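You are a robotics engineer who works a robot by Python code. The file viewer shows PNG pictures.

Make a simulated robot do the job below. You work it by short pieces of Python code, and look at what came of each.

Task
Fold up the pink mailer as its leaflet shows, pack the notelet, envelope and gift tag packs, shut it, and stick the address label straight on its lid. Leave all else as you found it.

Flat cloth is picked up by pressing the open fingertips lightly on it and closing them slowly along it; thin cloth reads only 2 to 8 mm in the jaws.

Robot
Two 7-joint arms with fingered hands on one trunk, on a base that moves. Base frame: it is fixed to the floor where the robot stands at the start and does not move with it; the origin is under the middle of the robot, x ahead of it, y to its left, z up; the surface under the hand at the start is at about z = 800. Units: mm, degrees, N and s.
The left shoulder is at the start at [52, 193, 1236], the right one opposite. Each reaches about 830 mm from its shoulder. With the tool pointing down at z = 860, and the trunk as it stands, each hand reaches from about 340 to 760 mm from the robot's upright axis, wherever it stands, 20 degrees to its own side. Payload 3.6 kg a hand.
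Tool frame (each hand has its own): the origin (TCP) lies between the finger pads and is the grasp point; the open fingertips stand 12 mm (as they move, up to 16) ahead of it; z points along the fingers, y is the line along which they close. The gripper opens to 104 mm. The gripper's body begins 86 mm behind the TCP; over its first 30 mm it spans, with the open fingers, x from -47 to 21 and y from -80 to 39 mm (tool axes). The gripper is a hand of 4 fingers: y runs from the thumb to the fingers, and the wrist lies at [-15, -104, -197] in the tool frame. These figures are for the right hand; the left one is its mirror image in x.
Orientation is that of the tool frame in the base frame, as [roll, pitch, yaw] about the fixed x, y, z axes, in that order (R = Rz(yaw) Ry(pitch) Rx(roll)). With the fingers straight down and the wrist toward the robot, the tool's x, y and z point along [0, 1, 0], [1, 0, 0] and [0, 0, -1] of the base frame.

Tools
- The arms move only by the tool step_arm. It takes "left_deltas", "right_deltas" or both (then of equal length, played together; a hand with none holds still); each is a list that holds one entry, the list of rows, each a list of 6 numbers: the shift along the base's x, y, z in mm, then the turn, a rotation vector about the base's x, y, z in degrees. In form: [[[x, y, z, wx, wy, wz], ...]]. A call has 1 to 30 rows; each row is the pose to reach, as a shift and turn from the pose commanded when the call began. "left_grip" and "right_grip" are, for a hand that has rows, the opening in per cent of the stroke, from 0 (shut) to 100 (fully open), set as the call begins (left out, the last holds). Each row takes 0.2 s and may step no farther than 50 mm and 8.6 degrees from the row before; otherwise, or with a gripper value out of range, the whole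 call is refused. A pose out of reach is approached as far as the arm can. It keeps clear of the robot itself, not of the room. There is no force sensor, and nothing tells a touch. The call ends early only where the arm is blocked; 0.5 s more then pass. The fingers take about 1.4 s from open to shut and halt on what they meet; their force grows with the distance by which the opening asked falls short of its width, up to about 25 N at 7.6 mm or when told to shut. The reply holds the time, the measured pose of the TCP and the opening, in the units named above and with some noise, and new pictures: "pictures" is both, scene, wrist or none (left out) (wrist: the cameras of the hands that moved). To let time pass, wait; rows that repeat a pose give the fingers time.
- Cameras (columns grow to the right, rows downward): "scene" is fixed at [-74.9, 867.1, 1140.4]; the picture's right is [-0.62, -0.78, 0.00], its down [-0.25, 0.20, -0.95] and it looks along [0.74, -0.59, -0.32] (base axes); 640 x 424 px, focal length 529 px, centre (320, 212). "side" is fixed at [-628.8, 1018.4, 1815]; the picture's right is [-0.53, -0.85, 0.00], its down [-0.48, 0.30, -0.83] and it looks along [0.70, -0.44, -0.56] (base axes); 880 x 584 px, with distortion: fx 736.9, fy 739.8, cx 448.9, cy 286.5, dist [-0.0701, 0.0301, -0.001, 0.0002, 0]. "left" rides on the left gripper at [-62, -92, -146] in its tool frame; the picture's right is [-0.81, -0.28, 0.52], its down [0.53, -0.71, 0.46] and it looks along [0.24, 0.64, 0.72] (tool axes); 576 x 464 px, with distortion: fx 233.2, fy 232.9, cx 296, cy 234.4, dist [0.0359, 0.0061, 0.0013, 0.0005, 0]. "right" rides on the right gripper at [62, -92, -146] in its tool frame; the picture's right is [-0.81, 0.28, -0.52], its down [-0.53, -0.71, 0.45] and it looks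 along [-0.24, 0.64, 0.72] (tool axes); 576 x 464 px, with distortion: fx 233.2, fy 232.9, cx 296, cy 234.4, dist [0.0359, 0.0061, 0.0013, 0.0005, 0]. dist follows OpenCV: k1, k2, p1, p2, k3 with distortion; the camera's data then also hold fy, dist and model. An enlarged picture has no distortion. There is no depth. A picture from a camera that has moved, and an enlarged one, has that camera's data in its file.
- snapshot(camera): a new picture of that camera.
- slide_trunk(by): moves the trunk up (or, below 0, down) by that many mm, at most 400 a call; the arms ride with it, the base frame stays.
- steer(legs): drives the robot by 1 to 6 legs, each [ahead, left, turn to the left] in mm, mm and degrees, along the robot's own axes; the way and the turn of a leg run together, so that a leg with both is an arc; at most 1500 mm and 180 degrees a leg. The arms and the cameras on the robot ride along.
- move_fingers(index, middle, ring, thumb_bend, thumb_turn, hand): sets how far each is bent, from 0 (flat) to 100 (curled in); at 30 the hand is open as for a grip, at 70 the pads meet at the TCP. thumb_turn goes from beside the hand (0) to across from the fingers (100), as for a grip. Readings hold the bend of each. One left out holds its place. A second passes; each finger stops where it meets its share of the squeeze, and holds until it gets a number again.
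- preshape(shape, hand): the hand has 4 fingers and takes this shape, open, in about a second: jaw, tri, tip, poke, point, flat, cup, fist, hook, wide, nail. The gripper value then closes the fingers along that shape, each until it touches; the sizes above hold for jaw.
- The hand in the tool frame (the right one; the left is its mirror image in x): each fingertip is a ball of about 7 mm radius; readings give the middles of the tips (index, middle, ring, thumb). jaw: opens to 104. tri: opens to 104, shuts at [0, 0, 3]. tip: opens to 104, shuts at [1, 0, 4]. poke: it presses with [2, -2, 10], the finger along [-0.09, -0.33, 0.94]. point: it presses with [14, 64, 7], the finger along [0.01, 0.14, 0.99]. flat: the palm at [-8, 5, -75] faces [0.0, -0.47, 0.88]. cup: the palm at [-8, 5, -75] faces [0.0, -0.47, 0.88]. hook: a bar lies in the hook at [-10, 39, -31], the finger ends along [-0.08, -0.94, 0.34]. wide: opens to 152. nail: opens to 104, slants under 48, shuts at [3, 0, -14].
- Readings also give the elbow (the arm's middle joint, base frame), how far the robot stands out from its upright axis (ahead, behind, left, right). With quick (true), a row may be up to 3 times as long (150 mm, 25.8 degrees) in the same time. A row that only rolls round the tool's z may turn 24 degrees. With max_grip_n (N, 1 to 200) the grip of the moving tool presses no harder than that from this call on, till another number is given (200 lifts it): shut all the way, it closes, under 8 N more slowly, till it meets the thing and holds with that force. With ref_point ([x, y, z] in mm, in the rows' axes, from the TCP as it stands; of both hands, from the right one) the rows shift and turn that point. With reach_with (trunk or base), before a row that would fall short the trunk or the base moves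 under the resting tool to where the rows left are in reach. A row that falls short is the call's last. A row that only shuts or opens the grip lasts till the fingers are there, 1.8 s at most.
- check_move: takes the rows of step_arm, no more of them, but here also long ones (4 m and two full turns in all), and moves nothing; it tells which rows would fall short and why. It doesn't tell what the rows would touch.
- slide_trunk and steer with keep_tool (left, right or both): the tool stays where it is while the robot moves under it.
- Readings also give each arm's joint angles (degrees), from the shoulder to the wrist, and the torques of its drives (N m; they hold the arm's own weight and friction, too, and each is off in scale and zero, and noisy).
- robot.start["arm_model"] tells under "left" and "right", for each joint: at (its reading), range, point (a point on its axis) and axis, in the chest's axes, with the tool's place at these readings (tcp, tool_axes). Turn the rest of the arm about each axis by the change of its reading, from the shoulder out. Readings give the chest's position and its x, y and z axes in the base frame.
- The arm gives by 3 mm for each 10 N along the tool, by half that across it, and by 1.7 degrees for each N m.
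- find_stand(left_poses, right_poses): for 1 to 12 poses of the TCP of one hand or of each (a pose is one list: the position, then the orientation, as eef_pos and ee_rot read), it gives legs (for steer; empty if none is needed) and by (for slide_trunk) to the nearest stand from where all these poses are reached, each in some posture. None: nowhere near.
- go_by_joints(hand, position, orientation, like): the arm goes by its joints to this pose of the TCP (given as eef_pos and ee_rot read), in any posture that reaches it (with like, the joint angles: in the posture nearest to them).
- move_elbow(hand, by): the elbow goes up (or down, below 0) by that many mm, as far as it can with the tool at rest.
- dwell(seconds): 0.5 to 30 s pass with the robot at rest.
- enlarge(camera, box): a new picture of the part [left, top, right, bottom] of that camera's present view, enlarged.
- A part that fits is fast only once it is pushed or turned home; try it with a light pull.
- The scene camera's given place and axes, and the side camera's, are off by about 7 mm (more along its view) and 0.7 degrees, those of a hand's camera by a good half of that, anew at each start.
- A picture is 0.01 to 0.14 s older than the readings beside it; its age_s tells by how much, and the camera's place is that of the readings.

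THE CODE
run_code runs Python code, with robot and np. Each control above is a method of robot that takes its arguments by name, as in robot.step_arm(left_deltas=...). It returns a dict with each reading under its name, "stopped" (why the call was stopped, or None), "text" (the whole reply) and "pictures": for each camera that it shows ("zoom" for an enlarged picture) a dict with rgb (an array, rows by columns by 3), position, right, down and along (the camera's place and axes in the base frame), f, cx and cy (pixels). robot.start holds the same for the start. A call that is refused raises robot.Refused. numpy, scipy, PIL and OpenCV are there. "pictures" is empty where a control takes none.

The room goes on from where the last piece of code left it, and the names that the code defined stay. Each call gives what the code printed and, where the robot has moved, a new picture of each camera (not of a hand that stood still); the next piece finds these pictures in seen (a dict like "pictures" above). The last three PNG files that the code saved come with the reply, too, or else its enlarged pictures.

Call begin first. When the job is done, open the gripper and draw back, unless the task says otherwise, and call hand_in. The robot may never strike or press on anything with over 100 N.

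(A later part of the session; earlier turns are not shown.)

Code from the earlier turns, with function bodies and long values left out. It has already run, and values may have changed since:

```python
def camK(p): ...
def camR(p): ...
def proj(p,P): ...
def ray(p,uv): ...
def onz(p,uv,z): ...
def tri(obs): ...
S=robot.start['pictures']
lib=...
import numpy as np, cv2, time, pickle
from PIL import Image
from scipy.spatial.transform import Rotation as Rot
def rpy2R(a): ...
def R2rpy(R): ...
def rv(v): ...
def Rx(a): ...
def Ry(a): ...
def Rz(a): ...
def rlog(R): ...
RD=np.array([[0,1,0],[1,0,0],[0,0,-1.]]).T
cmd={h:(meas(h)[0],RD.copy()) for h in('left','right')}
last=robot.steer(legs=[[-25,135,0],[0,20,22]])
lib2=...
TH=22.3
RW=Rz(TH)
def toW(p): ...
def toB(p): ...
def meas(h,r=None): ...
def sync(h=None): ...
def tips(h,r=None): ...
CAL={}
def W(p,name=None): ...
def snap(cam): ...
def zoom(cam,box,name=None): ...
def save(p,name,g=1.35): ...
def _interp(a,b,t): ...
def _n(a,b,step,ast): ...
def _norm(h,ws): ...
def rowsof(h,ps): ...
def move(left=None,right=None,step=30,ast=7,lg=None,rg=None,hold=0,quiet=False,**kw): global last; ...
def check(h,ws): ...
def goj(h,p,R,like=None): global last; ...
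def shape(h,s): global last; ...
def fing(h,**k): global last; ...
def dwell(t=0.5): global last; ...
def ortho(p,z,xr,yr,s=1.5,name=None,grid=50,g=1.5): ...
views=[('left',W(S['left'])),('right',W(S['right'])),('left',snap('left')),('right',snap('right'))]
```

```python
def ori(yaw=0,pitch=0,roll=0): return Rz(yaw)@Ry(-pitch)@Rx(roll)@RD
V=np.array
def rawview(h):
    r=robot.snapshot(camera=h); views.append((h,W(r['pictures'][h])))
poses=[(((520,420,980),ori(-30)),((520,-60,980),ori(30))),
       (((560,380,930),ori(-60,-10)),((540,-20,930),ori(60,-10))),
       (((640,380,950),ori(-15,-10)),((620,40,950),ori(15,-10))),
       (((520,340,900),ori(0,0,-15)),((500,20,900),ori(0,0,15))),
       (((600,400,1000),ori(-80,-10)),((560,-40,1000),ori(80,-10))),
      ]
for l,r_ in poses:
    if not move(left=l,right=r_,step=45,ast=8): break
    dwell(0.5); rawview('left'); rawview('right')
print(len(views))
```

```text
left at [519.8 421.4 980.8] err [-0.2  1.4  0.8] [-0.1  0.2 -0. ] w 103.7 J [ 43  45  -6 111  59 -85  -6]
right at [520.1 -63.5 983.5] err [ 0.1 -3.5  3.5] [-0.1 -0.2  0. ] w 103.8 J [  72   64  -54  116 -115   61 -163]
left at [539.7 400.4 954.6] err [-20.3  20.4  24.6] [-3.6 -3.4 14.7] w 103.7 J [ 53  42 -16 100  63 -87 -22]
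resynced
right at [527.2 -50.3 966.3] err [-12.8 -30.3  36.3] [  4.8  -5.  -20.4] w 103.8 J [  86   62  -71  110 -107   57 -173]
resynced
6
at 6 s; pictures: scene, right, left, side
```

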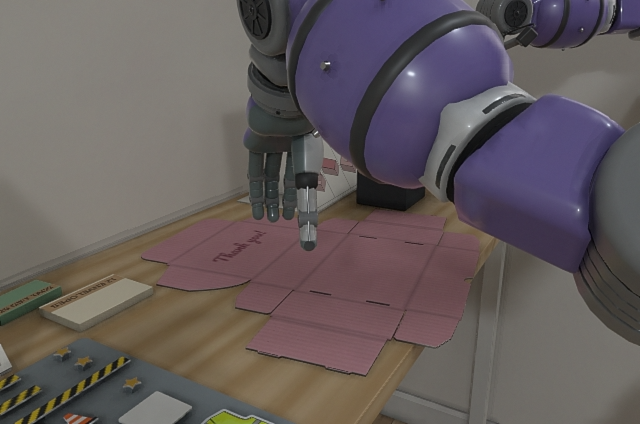

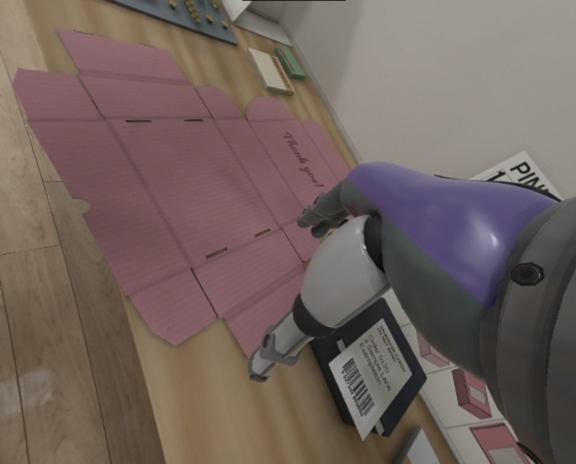

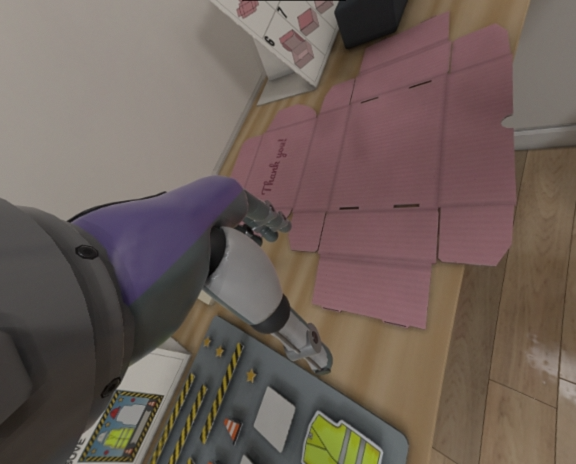

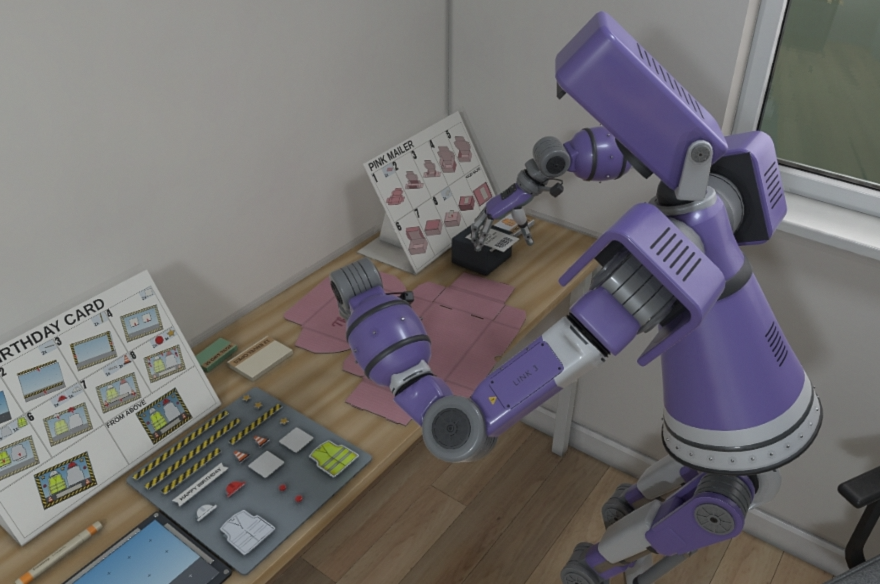

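```python
print(last['text']); print(last.keys())
lib3=r'''
from scipy.optimize import least_squares
AM=robot.start['arm_model']
def chest(r=None):
    r=r or last
    return toW(r['chest position']), RW.T@np.array(r['chest axes']).T
def fk(h,q,ch=None,full=False):
    m=AM[h]; c,C=ch or chest()
    R=np.eye(3);t=np.zeros(3);pts=[]
    for i in range(7):
        a=np.array(m['axis'][i]);a=a/np.linalg.norm(a);pt=np.array(m['point'][i])
        pts.append(c+C@(R@pt+t))
        Ri=rv(a*(q[i]-m['at'][i]))
        t=t+R@(pt-Ri@pt);R=R@Ri
    p=c+C@(R@np.array(m['tcp'])+t); Rt=C@R@np.array(m['tool_axes']).T
    return (p,Rt,np.array(pts)) if full else (p,Rt)
def ik(h,p,R,q0,ch=None,w=0.02,marg=3):
    rg=np.array(AM[h]['range']);lo=rg[:,0]+marg;hi=rg[:,1]-marg
    q0=np.clip(np.array(q0,float),lo+.1,hi-.1)
    def f(q):
        a,A=fk(h,q,ch); return np.r_[a-p,3*rlog(A@R.T),w*(q-q0)]
    s=least_squares(f,q0,bounds=(lo,hi)); return s.x,np.linalg.norm(s.fun[:6])
'''
exec(lib3)
for h in('left','right'):
    p,R=fk(h,last[h+'_joint angles']); print(p-meas(h)[0],rlog(R@meas(h)[1].T))
    print(fk(h,last[h+'_joint angles'],full=True)[2], toW(last[h+'_elbow']))
print(ik('right',V([520,-100,980]),ori(30),[43,45,-6,111,59,-85,-6]))
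print(ik('right',V([520,-100,980]),ori(30),[43,45,-6,111,-59,85,-6]))
print(ik('right',V([520,-100,980]),ori(30),[43,45,6,111,-59,-85,6]))
```

```text
time_s: 5.8
left_eef_pos: [347.4, 575.2, 954.6]
left_ee_rot: [-174.9, -0.5, 67.0]
left_width: 103.7
left_shape: jaw
left_bend: [30.0, 30.0, 30.0, 30.0, 97.0]
left_fingertips: [[-6.8, 57.5, 4.0], [10.5, 59.2, 3.0], [28.8, 60.1, -0.1], [-0.4, -59.3, 2.3]]
left_joint angles: [52.9, 41.6, -16.0, 99.7, 62.8, -87.1, -22.1]
left_joint torques: [11.41, 5.76, 5.26, 4.74, 0.32, 0.54, 0.05]
left_elbow: [11.2, 593.5, 1046.9]
right_eef_pos: [506.9, 153.5, 966.3]
right_ee_rot: [-176.9, 0.7, 151.8]
right_width: 103.8
right_shape: jaw
right_bend: [30.0, 30.0, 30.0, 30.0, 97.0]
right_fingertips: [[5.3, 57.8, 3.3], [-11.1, 58.8, 4.1], [-27.5, 58.7, -0.8], [-0.7, -58.9, 1.3]]
right_joint angles: [86.3, 62.5, -71.3, 110.0, -106.7, 56.8, -172.7]
right_joint torques: [11.86, 3.45, 6.11, 3.77, -0.23, -0.45, -0.03]
right_elbow: [338.7, -191.4, 1174.4]
right hand out of reach, approached as far as the arm can: row 2 (row 2: joint 7 at its end (1 is at the shoulder); short by 13.0 mm and 6.0 degrees)
left joints allow a turn about the tool's z of: [150.0, -80.0]
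right joints allow a turn about the tool's z of: [350.0, 0.0]
trunk travel left (down, up): [-464.0, 72.0]
robot x, y, heading: [-31.2, 151.0, 22.3]
stands out: [585.0, 260.0, 469.0, 528.0]
chest position: [2.7, 165.7, 1242.9]
chest axes: [[0.862, 0.3525, -0.3643], [-0.3784, 0.9256, 0.0002], [0.3373, 0.1377, 0.9313]]
dict_keys(['stopped', 'text', 'time_s', 'left_eef_pos', 'left_ee_rot', 'left_width', 'left_shape', 'left_bend', 'left_fingertips', 'left_joint angles', 'left_joint torques', 'left_elbow', 'right_eef_pos', 'right_ee_rot', 'right_width', 'right_shape', 'right_bend', 'right_fingertips', 'right_joint angles', 'right_joint torques', 'right_elbow', 'right hand out of reach, approached as far as the arm can', "left joints allow a turn about the tool's z of", "right joints allow a turn about the tool's z of", 'trunk travel left (down, up)', 'robot x, y, heading', 'stands out', 'chest position', 'chest axes', 'pictures'])
[ 1.2  1.6 -0.8] [-0.1  0.  -0. ]
[[  84.1  276.9 1235.6]
 [  84.2  344.9 1235.7]
 [ 120.9  407.  1176. ]
 [ 233.2  545.9 1047. ]
 [ 325.9  534.8 1071.8]
 [ 489.7  473.  1159.7]
 [ 510.3  452.5 1113. ]] [ 235.6  544.9 1046.9]
[-0.8  0.2 -1.1] [-0.1  0.  -0.1]
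[[  83.9   27.7 1235.6]
 [  83.8  -40.3 1235.6]
 [ 122.9 -123.4 1217.2]
 [ 240.2 -304.5 1172.5]
 [ 325.  -258.7 1167.1]
 [ 462.3 -118.9 1168.2]
 [ 486.3 -100.  1122.5]] [ 240.7 -305.6 1174.4]
(array([ 44.5,  43.6,  -8. , 113.3,  56.8, -85.7,  -3.7]), np.float64(0.0011072356079786761))
(array([-19.8, 140.6,   4.5, 113.3,  33.3,  -0.3,  85.8]), np.float64(0.038591256234487566))
(array([  46.8,   11.4,   15.6,  113.3,   32.1, -110.4,  -28.6]), np.float64(0.016304286770352387))
at 6 s; pictures: none, as the robot has not moved
```

```python
lib2=lib2.replace("""        extra=[l for l in last['text'].split('\\n') if l.split(':')[0] not in last]
        if last['stopped'] or extra: print('!!',last['stopped'],extra)
        if last['stopped']:
            for h in wp: sync(h)
            ok=False;break""","""        extra=[(k,last[k]) for k in last if k not in robot.start and 'allow a turn' not in k]
        if last['stopped'] or extra: print('!!',last['stopped'],extra)
        if last['stopped'] or any('out of reach' in k or 'short' in k for k,_ in extra):
            for h in wp: sync(h)
            ok=False;break""")
assert 'allow a turn' in lib2
exec(lib2)
rawview('left'); rawview('right')
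move(right=((470,-80,1040),ori(25)))
goj('right',V([470,-100,1040]),ori(20,10),like=[44,44,-8,113,57,-86,-4])
```

```text
right at [ 469.2  -77.3 1038.5] err [-0.8  2.7 -1.5] [ 0.3  0.  -0.3] w 103.8 J [  89   77  -65  129 -109   62 -150]
right goj None [ 470.1  -99.4 1040.1] [0.1 0.6 0.1] [-0.   0.1  0.1] [ 30  62   1 134  59 -72  21]
at 12 s; pictures: scene, right, side
```

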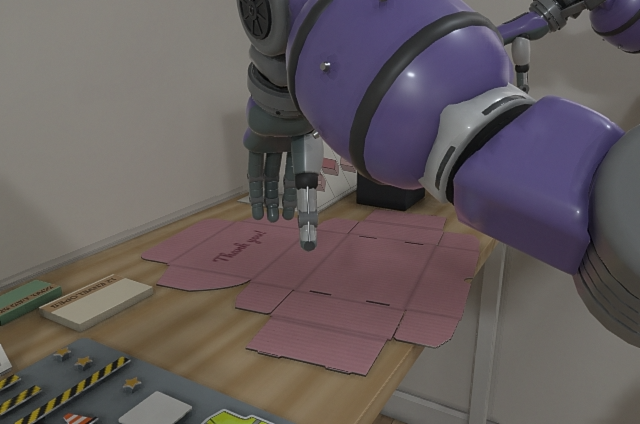

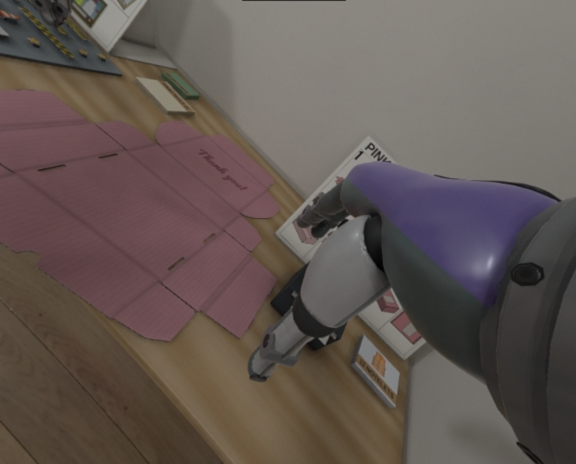

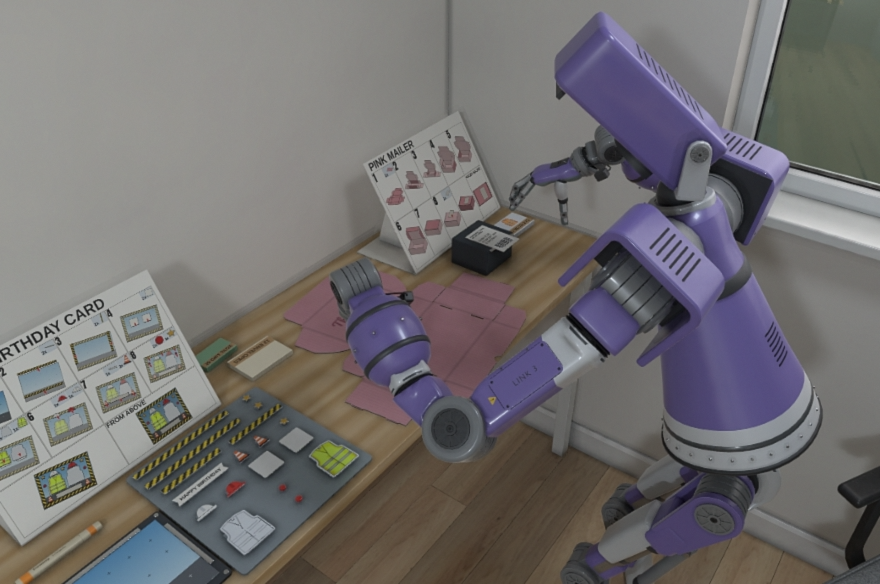

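```python
rawview('right')
poses=[(((560,350,930),ori(-60,-10)),((540,-20,930),ori(60,-10))),
       (((640,340,950),ori(-15,-10)),((620,40,950),ori(15,-10))),
       (((520,300,890),ori(0,0,-15)),((500,20,890),ori(0,0,15))),
       (((620,380,1000),ori(-85,-10)),((580,-60,1000),ori(85,-10))),
       (((560,330,960),ori(-25,-15,10)),((560,0,960),ori(25,-15,-10))),
      ]
for l,r_ in poses:
    if not move(left=l,right=r_,step=45,ast=8): break
    dwell(0.5); rawview('left'); rawview('right')
print(len(views))
```

```text
left at [559.9 351.2 931.4] err [-0.1  1.2  1.4] [ 0.2 -0.3  0.4] w 103.7 J [ 62  34 -26  89  62 -90 -33]
right at [543.6 -17.4 932.1] err [3.6 2.6 2.1] [-0.1 -0.2  0. ] w 103.8 J [ 65  38 -37  95  66 -84 -25]
left at [641.3 338.6 951.6] err [ 1.3 -1.4  1.6] [ 0.1 -0.1  0.6] w 103.7 J [ 70  24 -28  79  36 -88   7]
right at [621.2  43.9 948.4] err [ 1.2  3.9 -1.6] [-0.3  0.  -0.2] w 103.8 J [ 73  22 -41  84  38 -88  21]
left at [526.1 302.9 891.9] err [6.1 2.9 1.9] [-0.1 -0.2  0.4] w 103.7 J [ 35  28 -17 115  28 -77  34]
right at [501.7  23.4 887.6] err [ 1.7  3.4 -2.4] [-0.1 -0.2  0. ] w 103.8 J [ 38  37 -29 120  27 -74  47]
left at [ 619.5  379.7 1000.7] err [-0.5 -0.3  0.7] [ 0.1 -0.2  0.3] w 103.7 J [  86   28  -34   58   72 -100  -68]
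right at [581.2 -58.6 999.4] err [ 1.2  1.4 -0.6] [ 0.1  0.1 -0.1] w 103.8 J [ 82  36 -40  74  81 -97 -58]
left at [559.7 329.  962.2] err [-0.3 -1.   2.2] [ 0.2 -0.4  0.2] w 103.7 J [ 67  32 -36 102  39 -98   9]
right at [560.4   1.3 959.4] err [ 0.4  1.3 -0.6] [ 0.2 -0.   0.1] w 103.8 J [ 74  33 -48 100  44 -94  16]
19
at 24 s; pictures: scene, right, left, side
```

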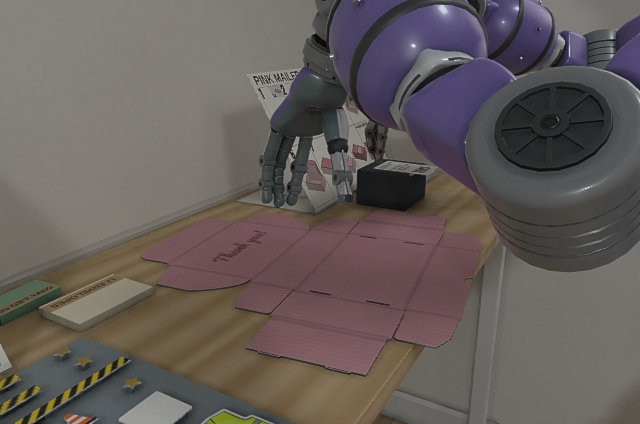

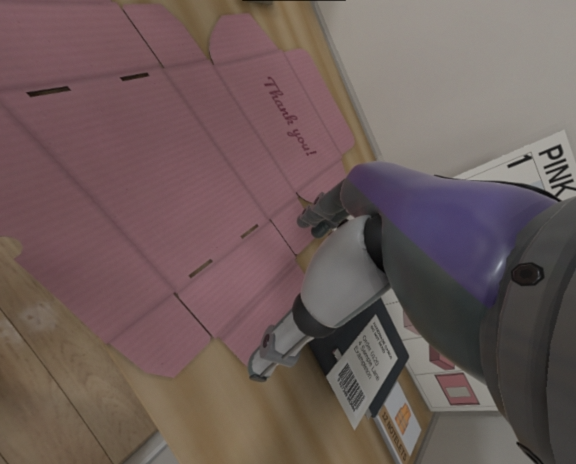

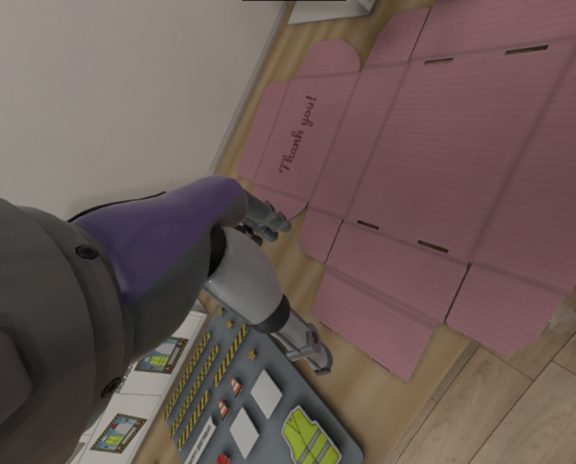

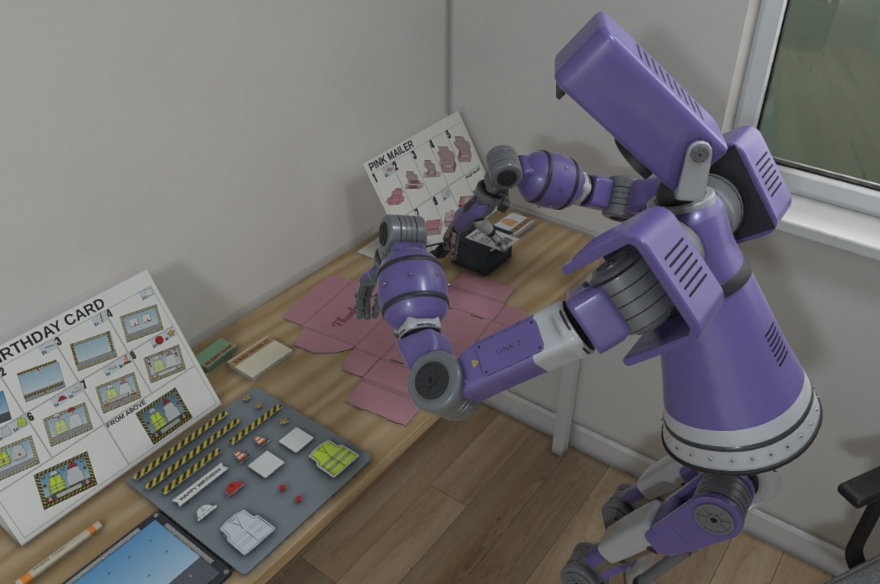

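```python
allv=list(views)+[('scene',W(S['scene'])),('side',W(S['side']))]
allv.append(('scene',zoom('scene',[130,190,490,400]))); allv.append(('side',zoom('side',[270,240,540,440])))
pickle.dump(allv,open('views.pkl','wb'))
def corr(q,c):
    q=dict(q);R=camR(q);q['position']=q['position']+c[:3]@R;q['right'],q['down'],q['along']=rv(c[3:6])@R;return q
anch=[(590,268),(508,257),(622,42),(540,31),(790,235),(795,180),(803,120),(628,278),(468,255),(505,22),(663,45),(620,345),(460,325),(700,283),(732,58),(845,297),(872,80),(672,-25),(512,-48),(530,-125),(810,355),(920,298),(938,100),(605,420),(452,400),(680,-105)]
def patch(p,c,half,z,s=2):
    im=ortho(p,z,(c[0]-half,c[0]+half),(c[1]-half,c[1]+half),s,grid=0,g=1).astype(np.float32)
    g=im.mean(2); val=(im.sum(2)>0).all()
    g=cv2.GaussianBlur(g,(0,0),1.5)-cv2.GaussianBlur(g,(0,0),10)
    pink=((im[...,0]>im[...,1]*1.15)).mean()
    return g,val,pink,im
def res_at(p,c,z):
    uv=proj(p,[[c[0],c[1],z],[c[0]+1,c[1],z],[c[0],c[1]+1,z]]); return np.linalg.svd(uv[1:]-uv[0])[1][-1]
def matchall(cal,z,srch):
    vs=[(n,corr(p,cal[n])) for n,p in allv]; obs=[]
    for ai,c in enumerate(anch):
        P=[patch(p,c,20+srch,z) for n,p in vs]; T=[patch(p,c,20,z) for n,p in vs]
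        cand=[i for i in range(len(vs)) if T[i][1] and T[i][2]>0.93]
        best=None
        for i in sorted(cand,key=lambda i:-res_at(vs[i][1],c,z))[:4]:
            o=[]
            for j in range(len(vs)):
                if not T[j][1] or T[j][2]<0.8: continue
                m=cv2.matchTemplate(P[j][0],T[i][0],cv2.TM_CCOEFF_NORMED); _,mx,_,(x,y)=cv2.minMaxLoc(m)
                if mx<0.72 or not(0<x<m.shape[1]-1 and 0<y<m.shape[0]-1): continue
                dx=(m[y,x-1]-m[y,x+1])/(2*(m[y,x-1]-2*m[y,x]+m[y,x+1])); dy=(m[y-1,x]-m[y+1,x])/(2*(m[y-1,x]-2*m[y,x]+m[y+1,x]))
                X=[c[0]-((y+dy)/2-srch),c[1]-((x+dx)/2-srch),z]
                o.append((ai,j,proj(vs[j][1],X)[0],res_at(vs[j][1],c,z)))
            if best is None or len(o)>len(best): best=o
        if best and len(best)>=3: obs+=best
    return obs
names=['left','right','scene','side']
cal={n:np.zeros(6) for n in names}; z0=802
for it,srch in enumerate([18,6]):
    obs=matchall(cal,z0,srch)
    def unpack(x): return {n:x[6*i:6*i+6] for i,n in enumerate(names)},x[24],x[25:25+2*len(anch)].reshape(-1,2),x[25+2*len(anch):].reshape(-1,6)
    byv={}
    for o in obs: byv.setdefault(o[1],[]).append(o)
    def f(x):
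        c,z,A,E=unpack(x);r=[]
        for j,os_ in byv.items():
            n,p=allv[j];q=corr(p,c[n]+(E[j] if n in('left','right') else 0))
            P=np.c_[A[[o[0] for o in os_]],np.full(len(os_),z)]
            r.append(((proj(q,P)-np.array([o[2] for o in os_]))/0.4).ravel())
        for n in names: r.append(c[n]/(V([4,4,4,.4,.4,.4]) if n in('left','right') else V([7,7,10,.7,.7,.7])))
        r.append((E/V([.3,.3,.3,.08,.08,.08])).ravel()); r.append((A-V(anch)).ravel()/50)
        return np.concatenate(r)
    x0=np.r_[np.concatenate([cal[n] for n in names]),z0,np.ravel(anch),np.zeros(6*len(allv))]
    s=least_squares(f,x0,loss='soft_l1',f_scale=2,max_nfev=25)
    cal,z0,A,E=unpack(s.x)
    print(len(obs),np.median(abs(s.fun[:2*len(obs)]))*.4,z0,{n:np.round(cal[n],2).tolist() for n in names})
```

```text
350 0.10150872817081336 802.6153621767511 {'left': [3.17, -2.01, -6.4, 0.22, 0.23, 0.23], 'right': [3.95, 3.16, 6.82, 0.12, 0.16, -0.06], 'scene': [-4.6, 0.2, 11.08, -0.13, 0.31, -0.2], 'side': [-1.28, -5.71, -2.14, 0.05, -0.3, 0.23]}
356 0.10376155437688794 802.9779874703862 {'left': [2.72, -2.03, -6.88, 0.22, 0.23, 0.18], 'right': [4.02, 3.33, 6.43, 0.08, 0.18, -0.12], 'scene': [-5.51, -0.37, 10.29, -0.11, 0.26, -0.2], 'side': [-2.06, -6.08, -2.92, 0.05, -0.31, 0.25]}
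at 24 s; pictures: 051_zoom.png, 052_zoom.png
```

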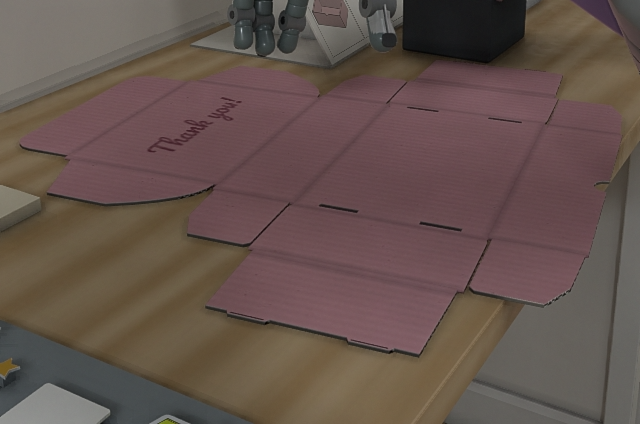

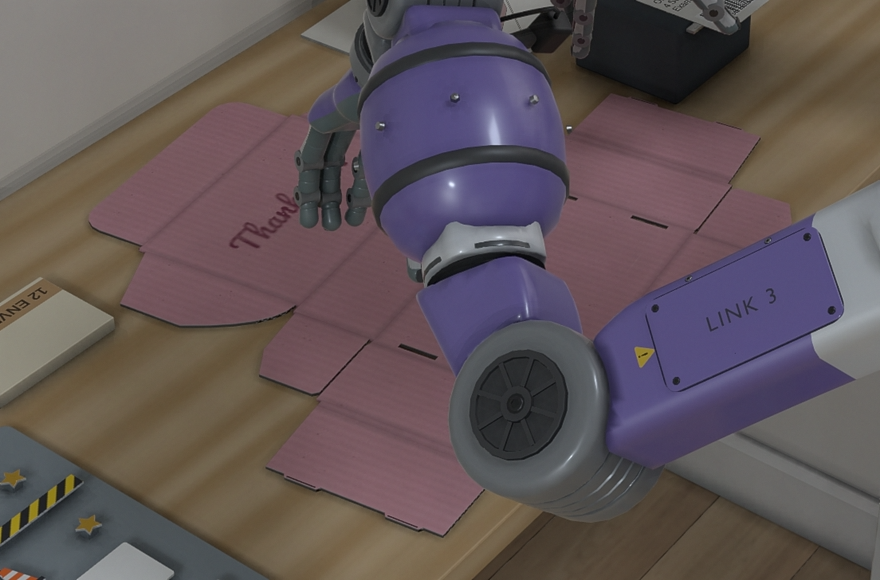

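```python
CAL.update(cal)
cv_=[(n,corr(p,cal[n]+(E[j] if n in('left','right') else 0))) for j,(n,p) in enumerate(allv)]
print(A[:4])
def inframe(p,o,R):
    q=dict(p); q['position']=(p['position']-o)@R
    for k in('right','down','along'): q[k]=p[k]@R
    return q
o=V([565,149,0.]);R=Rz(8.0)
ims=[]
for n,p in cv_:
    if n in('left','right'):
        im=ortho(inframe(p,o,R),803,(-170,400),(-290,290),2,grid=0,g=1).astype(np.float32)
        bad=im.sum(2)==0
        ims.append(np.where(bad[...,None],np.nan,im))
med=np.nanmedian(np.array(ims),0)
med=np.clip(np.nan_to_num(med)*1.6,0,255).astype(np.uint8)
for a in range(-150,400,50):
    cv2.putText(med,str(a),(0,(400-a)*2),0,.4,(255,255,0),1)
    for b in range(-250,290,50): cv2.drawMarker(med,((290-b)*2,(400-a)*2),(0,255,255),0,5,1)
for b in range(-250,290,50): cv2.putText(med,str(b),((290-b)*2-10,1135),0,.4,(255,255,0),1)
Image.fromarray(med).save('a.png')
```

```text
[[590.2 268.3]
 [507.  257.2]
 [621.8  41.8]
 [540.2  30.9]]
at 24 s; pictures: a.png
```

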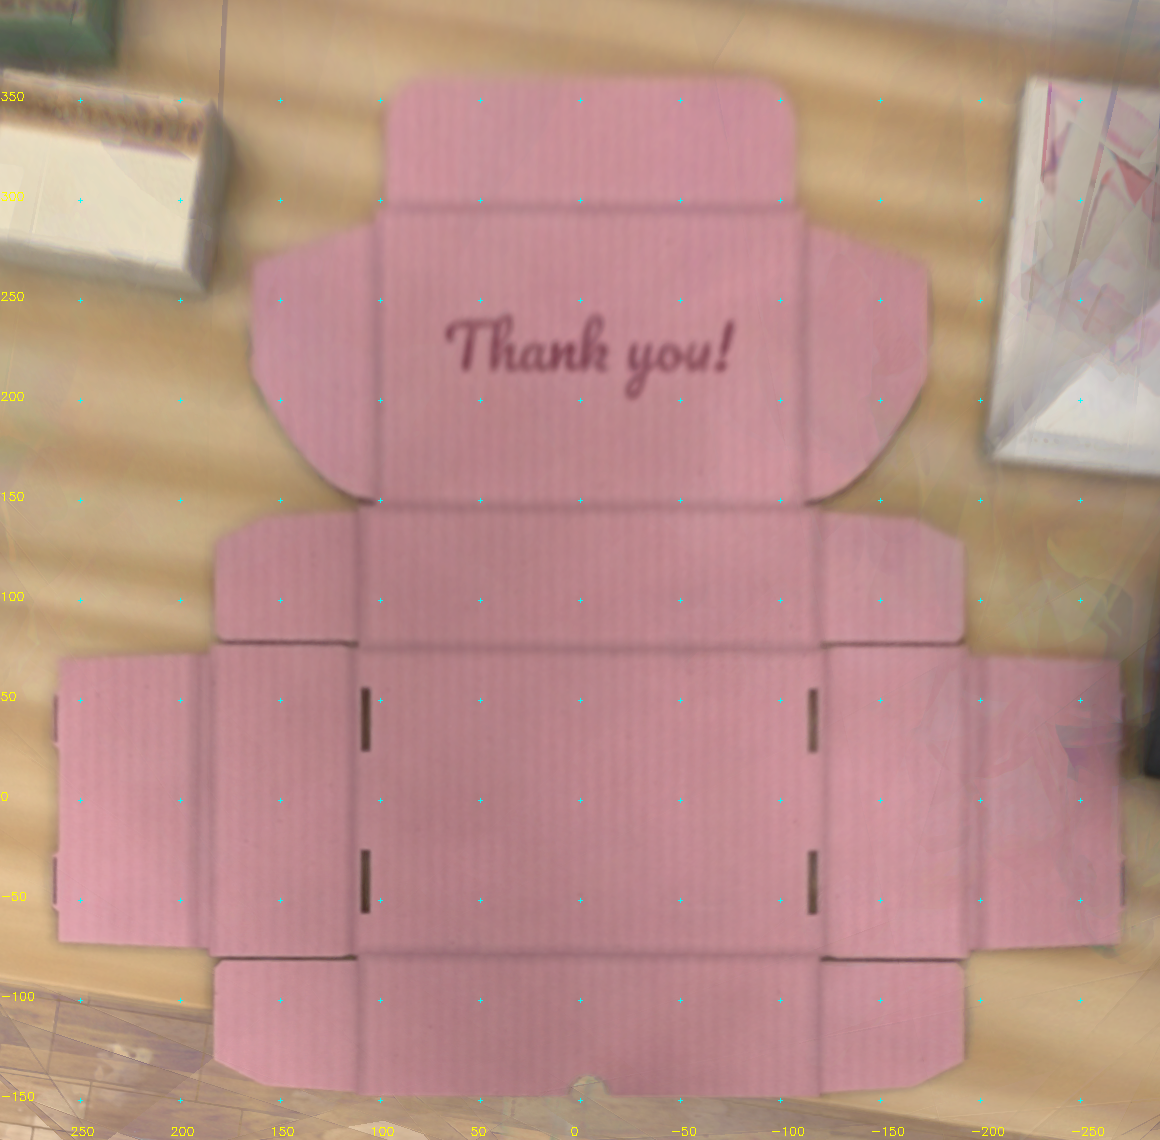

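```python
move(left=((470,500,1000),ori(25)),right=((520,-60,1000),ori(20)),step=45)
def handzoom(h,cam='scene',half=110,off=(0,0,-40)):
    p,R=meas(h); c=p+R@V(off); s=snap0[cam]; uv=proj(s,c)[0]
    d=np.linalg.norm(c-s['position']); hh=half*s['f']/d; H,Wd=s['rgb'].shape[:2]
    ww=hh*Wd/H
    x0=np.clip(uv[0]-ww,0,Wd-2*ww);y0=np.clip(uv[1]-hh,0,H-2*hh)
    return zoom(cam,[x0,y0,x0+2*ww,y0+2*hh])
snap0={c:snap(c) for c in('scene','side')}
ims=[]
for s in['nail','point','poke','flat','hook','tip']:
    shape('left',s); ims.append(handzoom('left',half=80)['rgb'])
def tile(ims,n,name,g=1.35):
    ims=[np.asarray(i) for i in ims]
    H=max(i.shape[0] for i in ims);Wd=max(i.shape[1] for i in ims)
    rows=(len(ims)+n-1)//n; out=np.zeros((rows*H,n*Wd,3))
    for k,i in enumerate(ims): out[(k//n)*H:(k//n)*H+i.shape[0],(k%n)*Wd:(k%n)*Wd+i.shape[1]]=i
    Image.fromarray(np.clip(out*g,0,255).astype(np.uint8)).save(name)
tile(ims,2,'a.png')
```

```text
left at [ 470.3  498.  1002. ] err [ 0.3 -2.   2. ] [ 0.  -0.   0.5] w 103.7 J [  33   53    0  129   34 -100   49]
right at [518.6 -59.5 999.4] err [-1.4  0.5 -0.6] [ 0.3 -0.2 -0.1] w 103.8 J [ 57  53 -29 120  54 -80  24]
left nail [31.0, 90.0, 93.0, 30.0, 97.0] [[0.3, 58.8, 3.4], [8.8, -2.8, -42.4], [25.5, -6.6, -51.9], [-0.4, -59.3, 2.3]]
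left point [27.0, 98.0, 97.0, 98.0, 57.0] [[-14.4, 65.0, -0.9], [10.5, -7.2, -55.3], [24.7, -10.6, -57.4], [-19.1, 33.7, -27.6]]
left poke [71.0, 90.0, 93.0, 100.0, 96.0] [[-1.8, 2.3, 3.6], [9.5, -4.0, -42.7], [24.6, -7.3, -50.9], [-9.9, -0.1, -39.9]]
left flat [2.0, 2.0, 4.0, 34.0, 12.0] [[-10.6, 92.5, -20.1], [9.9, 103.0, -15.7], [31.6, 92.8, -19.0], [-42.6, 54.7, -46.8]]
left hook [58.0, 51.0, 52.0, 35.0, 17.0] [[-8.6, 34.1, -16.7], [10.9, 38.9, -9.7], [28.2, 36.5, -12.6], [-46.9, 49.9, -42.7]]
left tip [32.0, 91.0, 92.0, 33.0, 95.0] [[-0.2, 58.1, 2.2], [8.8, -3.2, -45.0], [24.9, -5.9, -51.5], [-9.4, -54.0, 3.0]]
at 33 s; pictures: scene, right, left, side, a.png
```

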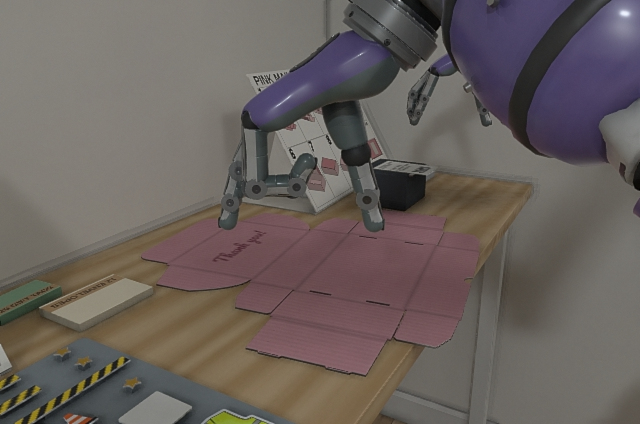

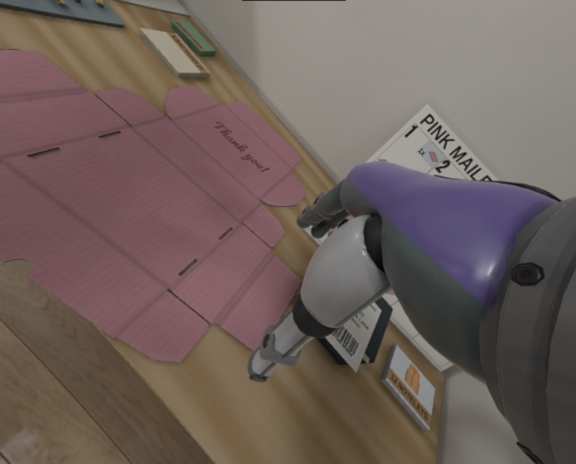

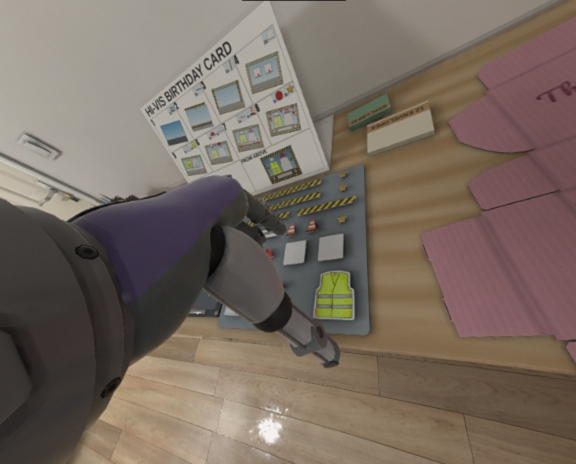

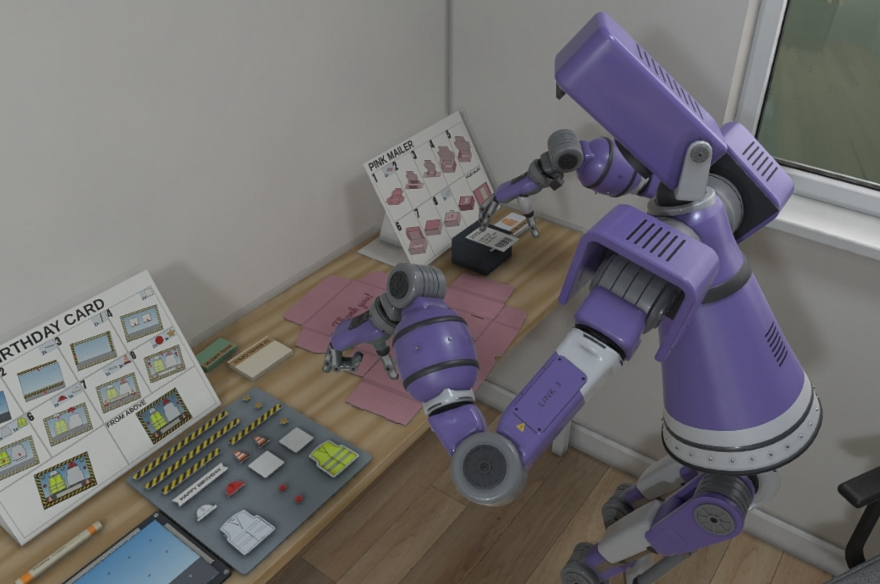

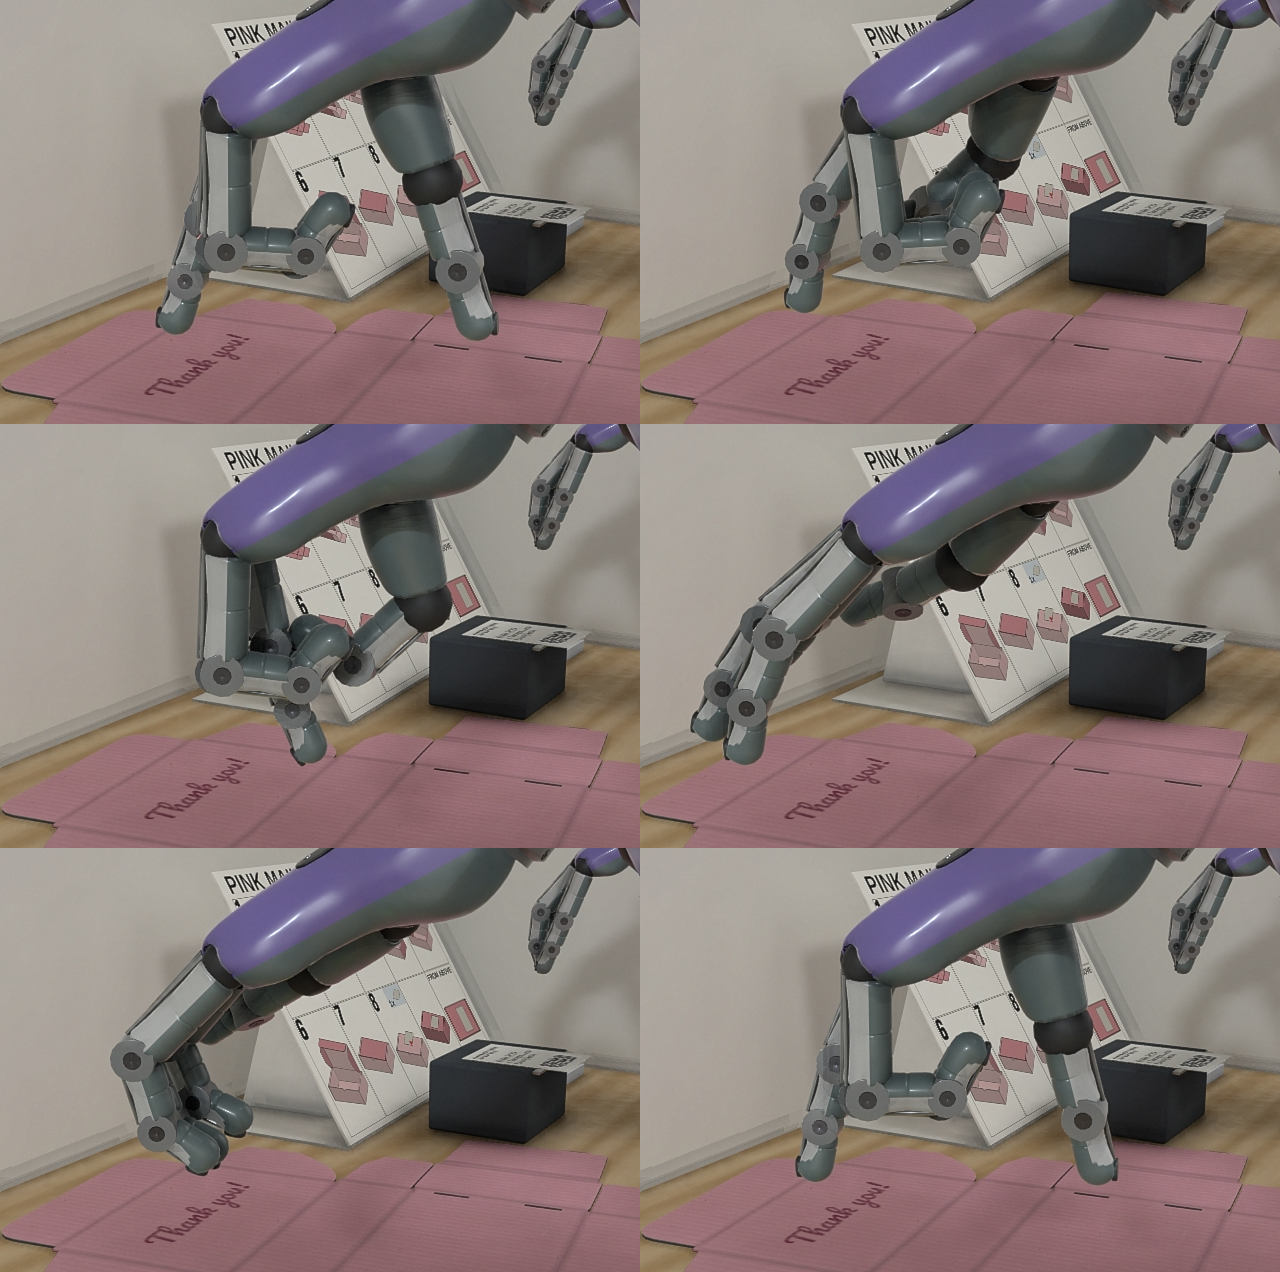

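```python
def grip(h,g,n=1,**kw):
    global last
    last=robot.step_arm(**{h+'_deltas':[[[0]*6]*n],h+'_grip':g},**kw)
    print(h,'grip',g,'w',last[h+'_width'],last[h+'_bend'],last[h+'_fingertips'])
shape('left','nail'); ims=[]
for g in(60,45,30,15,0):
    grip('left',g)
    if g in(45,15): ims.append(handzoom('left',half=50,off=(0,0,-25))['rgb'])
shape('left','jaw')
for g in(60,30,0):
    grip('left',g)
    if g in(30,0): ims.append(handzoom('left',half=50,off=(0,0,-25))['rgb'])
tile(ims,2,'a.png')
shape('left','jaw')
fing('left',thumb_turn=0,thumb_bend=0)
for b in(0,15,30,45,60,70,80,100): fing('left',index=b,middle=b,ring=b)
fing('left',index=0,middle=0,ring=0)
for t in(0,50,100):
  for b in(0,30,50,70,100): fing('left',thumb_turn=t,thumb_bend=b)
shape('left','jaw')
```

```text
left nail [30.0, 93.0, 95.0, 22.0, 97.0] [[-0.2, 58.1, 2.2], [9.3, -2.9, -47.4], [25.2, -7.3, -54.6], [1.0, -59.6, 0.9]]
left grip 60 w 62.6 [49.0, 93.0, 95.0, 38.0, 100.0] [[0.0, 37.8, -2.7], [9.3, -2.9, -47.4], [25.2, -7.3, -54.6], [0.4, -38.2, -3.2]]
left grip 45 w 46.2 [61.0, 93.0, 95.0, 40.0, 100.0] [[-0.9, 30.8, -13.7], [9.1, -4.3, -47.1], [25.2, -7.3, -54.6], [-1.1, -30.2, -15.6]]
left grip 30 w 30.0 [71.0, 93.0, 96.0, 50.0, 100.0] [[-2.1, 20.0, -14.5], [8.6, -3.9, -47.8], [24.8, -7.2, -56.5], [-1.7, -24.4, -16.2]]
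left grip 15 w 15.4 [73.0, 93.0, 95.0, 50.0, 100.0] [[-3.8, 13.6, -14.1], [8.5, -3.2, -47.5], [25.0, -7.4, -55.2], [-1.7, -16.3, -15.3]]
left grip 0 w 0.2 [76.0, 93.0, 95.0, 50.0, 100.0] [[-3.8, 3.6, -12.7], [8.5, -3.2, -47.5], [25.0, -7.3, -55.5], [-1.4, -7.1, -15.4]]
left jaw [33.0, 32.0, 34.0, 35.0, 98.0] [[-4.7, 53.9, 4.2], [9.7, 57.3, 3.9], [27.6, 53.8, 2.5], [0.7, -56.9, 1.9]]
left grip 60 w 61.2 [46.0, 46.0, 45.0, 47.0, 100.0] [[-6.3, 37.4, 4.1], [11.4, 37.9, 4.1], [27.2, 40.7, 1.1], [0.2, -36.8, 3.4]]
left grip 30 w 31.0 [59.0, 58.0, 58.0, 59.0, 100.0] [[-6.4, 21.5, 4.4], [11.2, 22.2, 3.6], [27.7, 23.2, 0.7], [-0.5, -22.6, 3.5]]
left grip 0 w 0.0 [70.0, 71.0, 71.0, 70.0, 100.0] [[-6.2, 4.2, 3.7], [12.3, 1.6, 3.8], [26.5, 4.0, 0.0], [-0.3, -4.4, 1.7]]
left jaw [32.0, 32.0, 32.0, 33.0, 97.0] [[-5.9, 55.7, 4.2], [11.1, 57.5, 3.2], [27.9, 57.0, 0.7], [-0.1, -56.3, 2.8]]
left [33.0, 30.0, 30.0, 0.0, 80.0] [[-5.9, 54.3, 4.0], [11.4, 58.8, 3.1], [27.6, 58.5, -1.2], [-31.8, -80.4, -11.8]]
left [23.0, 5.0, 0.0, 6.0, 47.0] [[-8.6, 69.4, -0.3], [11.2, 98.8, -14.0], [33.5, 96.4, -24.1], [-77.6, -72.7, -35.7]]
left [15.0, 15.0, 15.0, 4.0, 13.0] [[-8.6, 78.2, -6.1], [12.7, 83.2, -3.1], [30.3, 80.3, -9.2], [-104.1, -52.4, -74.6]]
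left [31.0, 30.0, 30.0, 0.0, 7.0] [[-5.7, 58.3, 3.2], [10.9, 58.6, 3.7], [27.1, 60.7, -0.3], [-106.9, -46.0, -89.0]]
left [36.0, 45.0, 44.0, 0.0, 7.0] [[-7.2, 50.8, 4.0], [11.1, 40.3, 2.9], [28.2, 41.1, 0.0], [-106.9, -46.0, -89.0]]
left [60.0, 60.0, 60.0, 0.0, 7.0] [[-5.6, 19.0, 3.6], [11.3, 20.2, 4.7], [27.8, 20.3, 1.2], [-106.9, -46.0, -89.0]]
left [69.0, 70.0, 69.0, 0.0, 7.0] [[-6.2, 7.8, 3.6], [11.0, 7.1, 4.6], [27.9, 8.4, 1.3], [-106.9, -46.0, -89.0]]
left [77.0, 79.0, 79.0, 0.0, 7.0] [[-5.1, -7.0, -5.7], [9.6, -10.0, -12.9], [24.7, -11.2, -16.0], [-106.9, -46.0, -89.0]]
left [85.0, 92.0, 91.0, 0.0, 7.0] [[-4.5, -18.8, -26.2], [8.6, -19.0, -42.4], [22.6, -21.9, -45.2], [-106.9, -46.0, -89.0]]
left [63.0, 73.0, 74.0, 0.0, 7.0] [[-5.2, 21.6, 0.6], [9.6, 8.4, -8.3], [26.7, 3.8, -11.9], [-106.9, -46.0, -89.0]]
left [16.0, 25.0, 30.0, 5.0, 0.0] [[-9.8, 79.4, -10.4], [9.7, 67.8, 0.6], [30.4, 60.4, -3.4], [-106.9, -45.0, -88.7]]
left [0.0, 3.0, 1.0, 29.0, 1.0] [[-12.4, 97.0, -25.7], [10.4, 103.1, -15.5], [32.7, 95.6, -22.0], [-107.5, -27.8, -79.9]]
left [0.0, 0.0, 0.0, 39.0, 9.0] [[-12.4, 97.0, -25.7], [10.6, 105.5, -19.2], [33.9, 97.1, -23.0], [-103.0, -10.8, -72.8]]
left [0.0, 0.0, 0.0, 33.0, 9.0] [[-12.4, 97.0, -25.7], [10.6, 105.5, -19.2], [32.3, 96.5, -24.1], [-94.9, 12.8, -67.0]]
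left [0.0, 0.0, 0.0, 96.0, 27.0] [[-12.4, 97.0, -25.7], [10.6, 105.5, -19.2], [32.3, 96.5, -24.1], [-56.7, 40.8, -52.3]]
left [0.0, 0.0, 0.0, 14.0, 42.0] [[-12.4, 97.0, -25.7], [10.6, 105.5, -19.2], [32.3, 96.5, -24.1], [-74.2, -65.8, -29.3]]
left [0.0, 0.0, 0.0, 30.0, 49.0] [[-12.4, 97.0, -25.7], [10.6, 105.5, -19.2], [32.3, 96.5, -24.1], [-72.5, -55.6, -21.3]]
left [0.0, 0.0, 0.0, 32.0, 57.0] [[-12.4, 97.0, -25.7], [10.6, 105.5, -19.2], [32.3, 96.5, -24.1], [-69.4, -45.7, -16.4]]
left [0.0, 0.0, 0.0, 32.0, 46.0] [[-12.4, 97.0, -25.7], [10.6, 105.5, -19.2], [32.3, 96.5, -24.1], [-63.5, -18.1, -9.5]]
left [0.0, 0.0, 0.0, 97.0, 24.0] [[-12.4, 97.0, -25.7], [10.6, 105.5, -19.2], [32.3, 96.5, -24.1], [-38.6, 33.1, -31.6]]
left [0.0, 0.0, 0.0, 15.0, 43.0] [[-12.4, 97.0, -25.7], [10.6, 105.5, -19.2], [32.3, 96.5, -24.1], [-73.3, -67.1, -27.7]]
left [0.0, 0.0, 0.0, 31.0, 92.0] [[-12.4, 97.0, -25.7], [10.6, 105.5, -19.2], [32.3, 96.5, -24.1], [-7.6, -60.6, 2.2]]
left [0.0, 0.0, 0.0, 32.0, 100.0] [[-12.4, 97.0, -25.7], [10.6, 105.5, -19.2], [32.3, 96.5, -24.1], [1.3, -48.1, 4.2]]
left [0.0, 0.0, 0.0, 32.0, 100.0] [[-12.4, 97.0, -25.7], [10.6, 105.5, -19.2], [32.3, 96.5, -24.1], [0.9, -17.2, 5.5]]
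left [0.0, 0.0, 0.0, 32.0, 100.0] [[-12.4, 97.0, -25.7], [10.6, 105.5, -19.2], [32.3, 96.5, -24.1], [-4.0, 13.5, -1.1]]
left jaw [32.0, 31.0, 31.0, 34.0, 97.0] [[-5.9, 56.2, 3.9], [10.4, 59.0, 3.7], [27.9, 59.2, 0.3], [-0.3, -57.3, 1.3]]
at 79 s; pictures: scene, left, side, a.png
```

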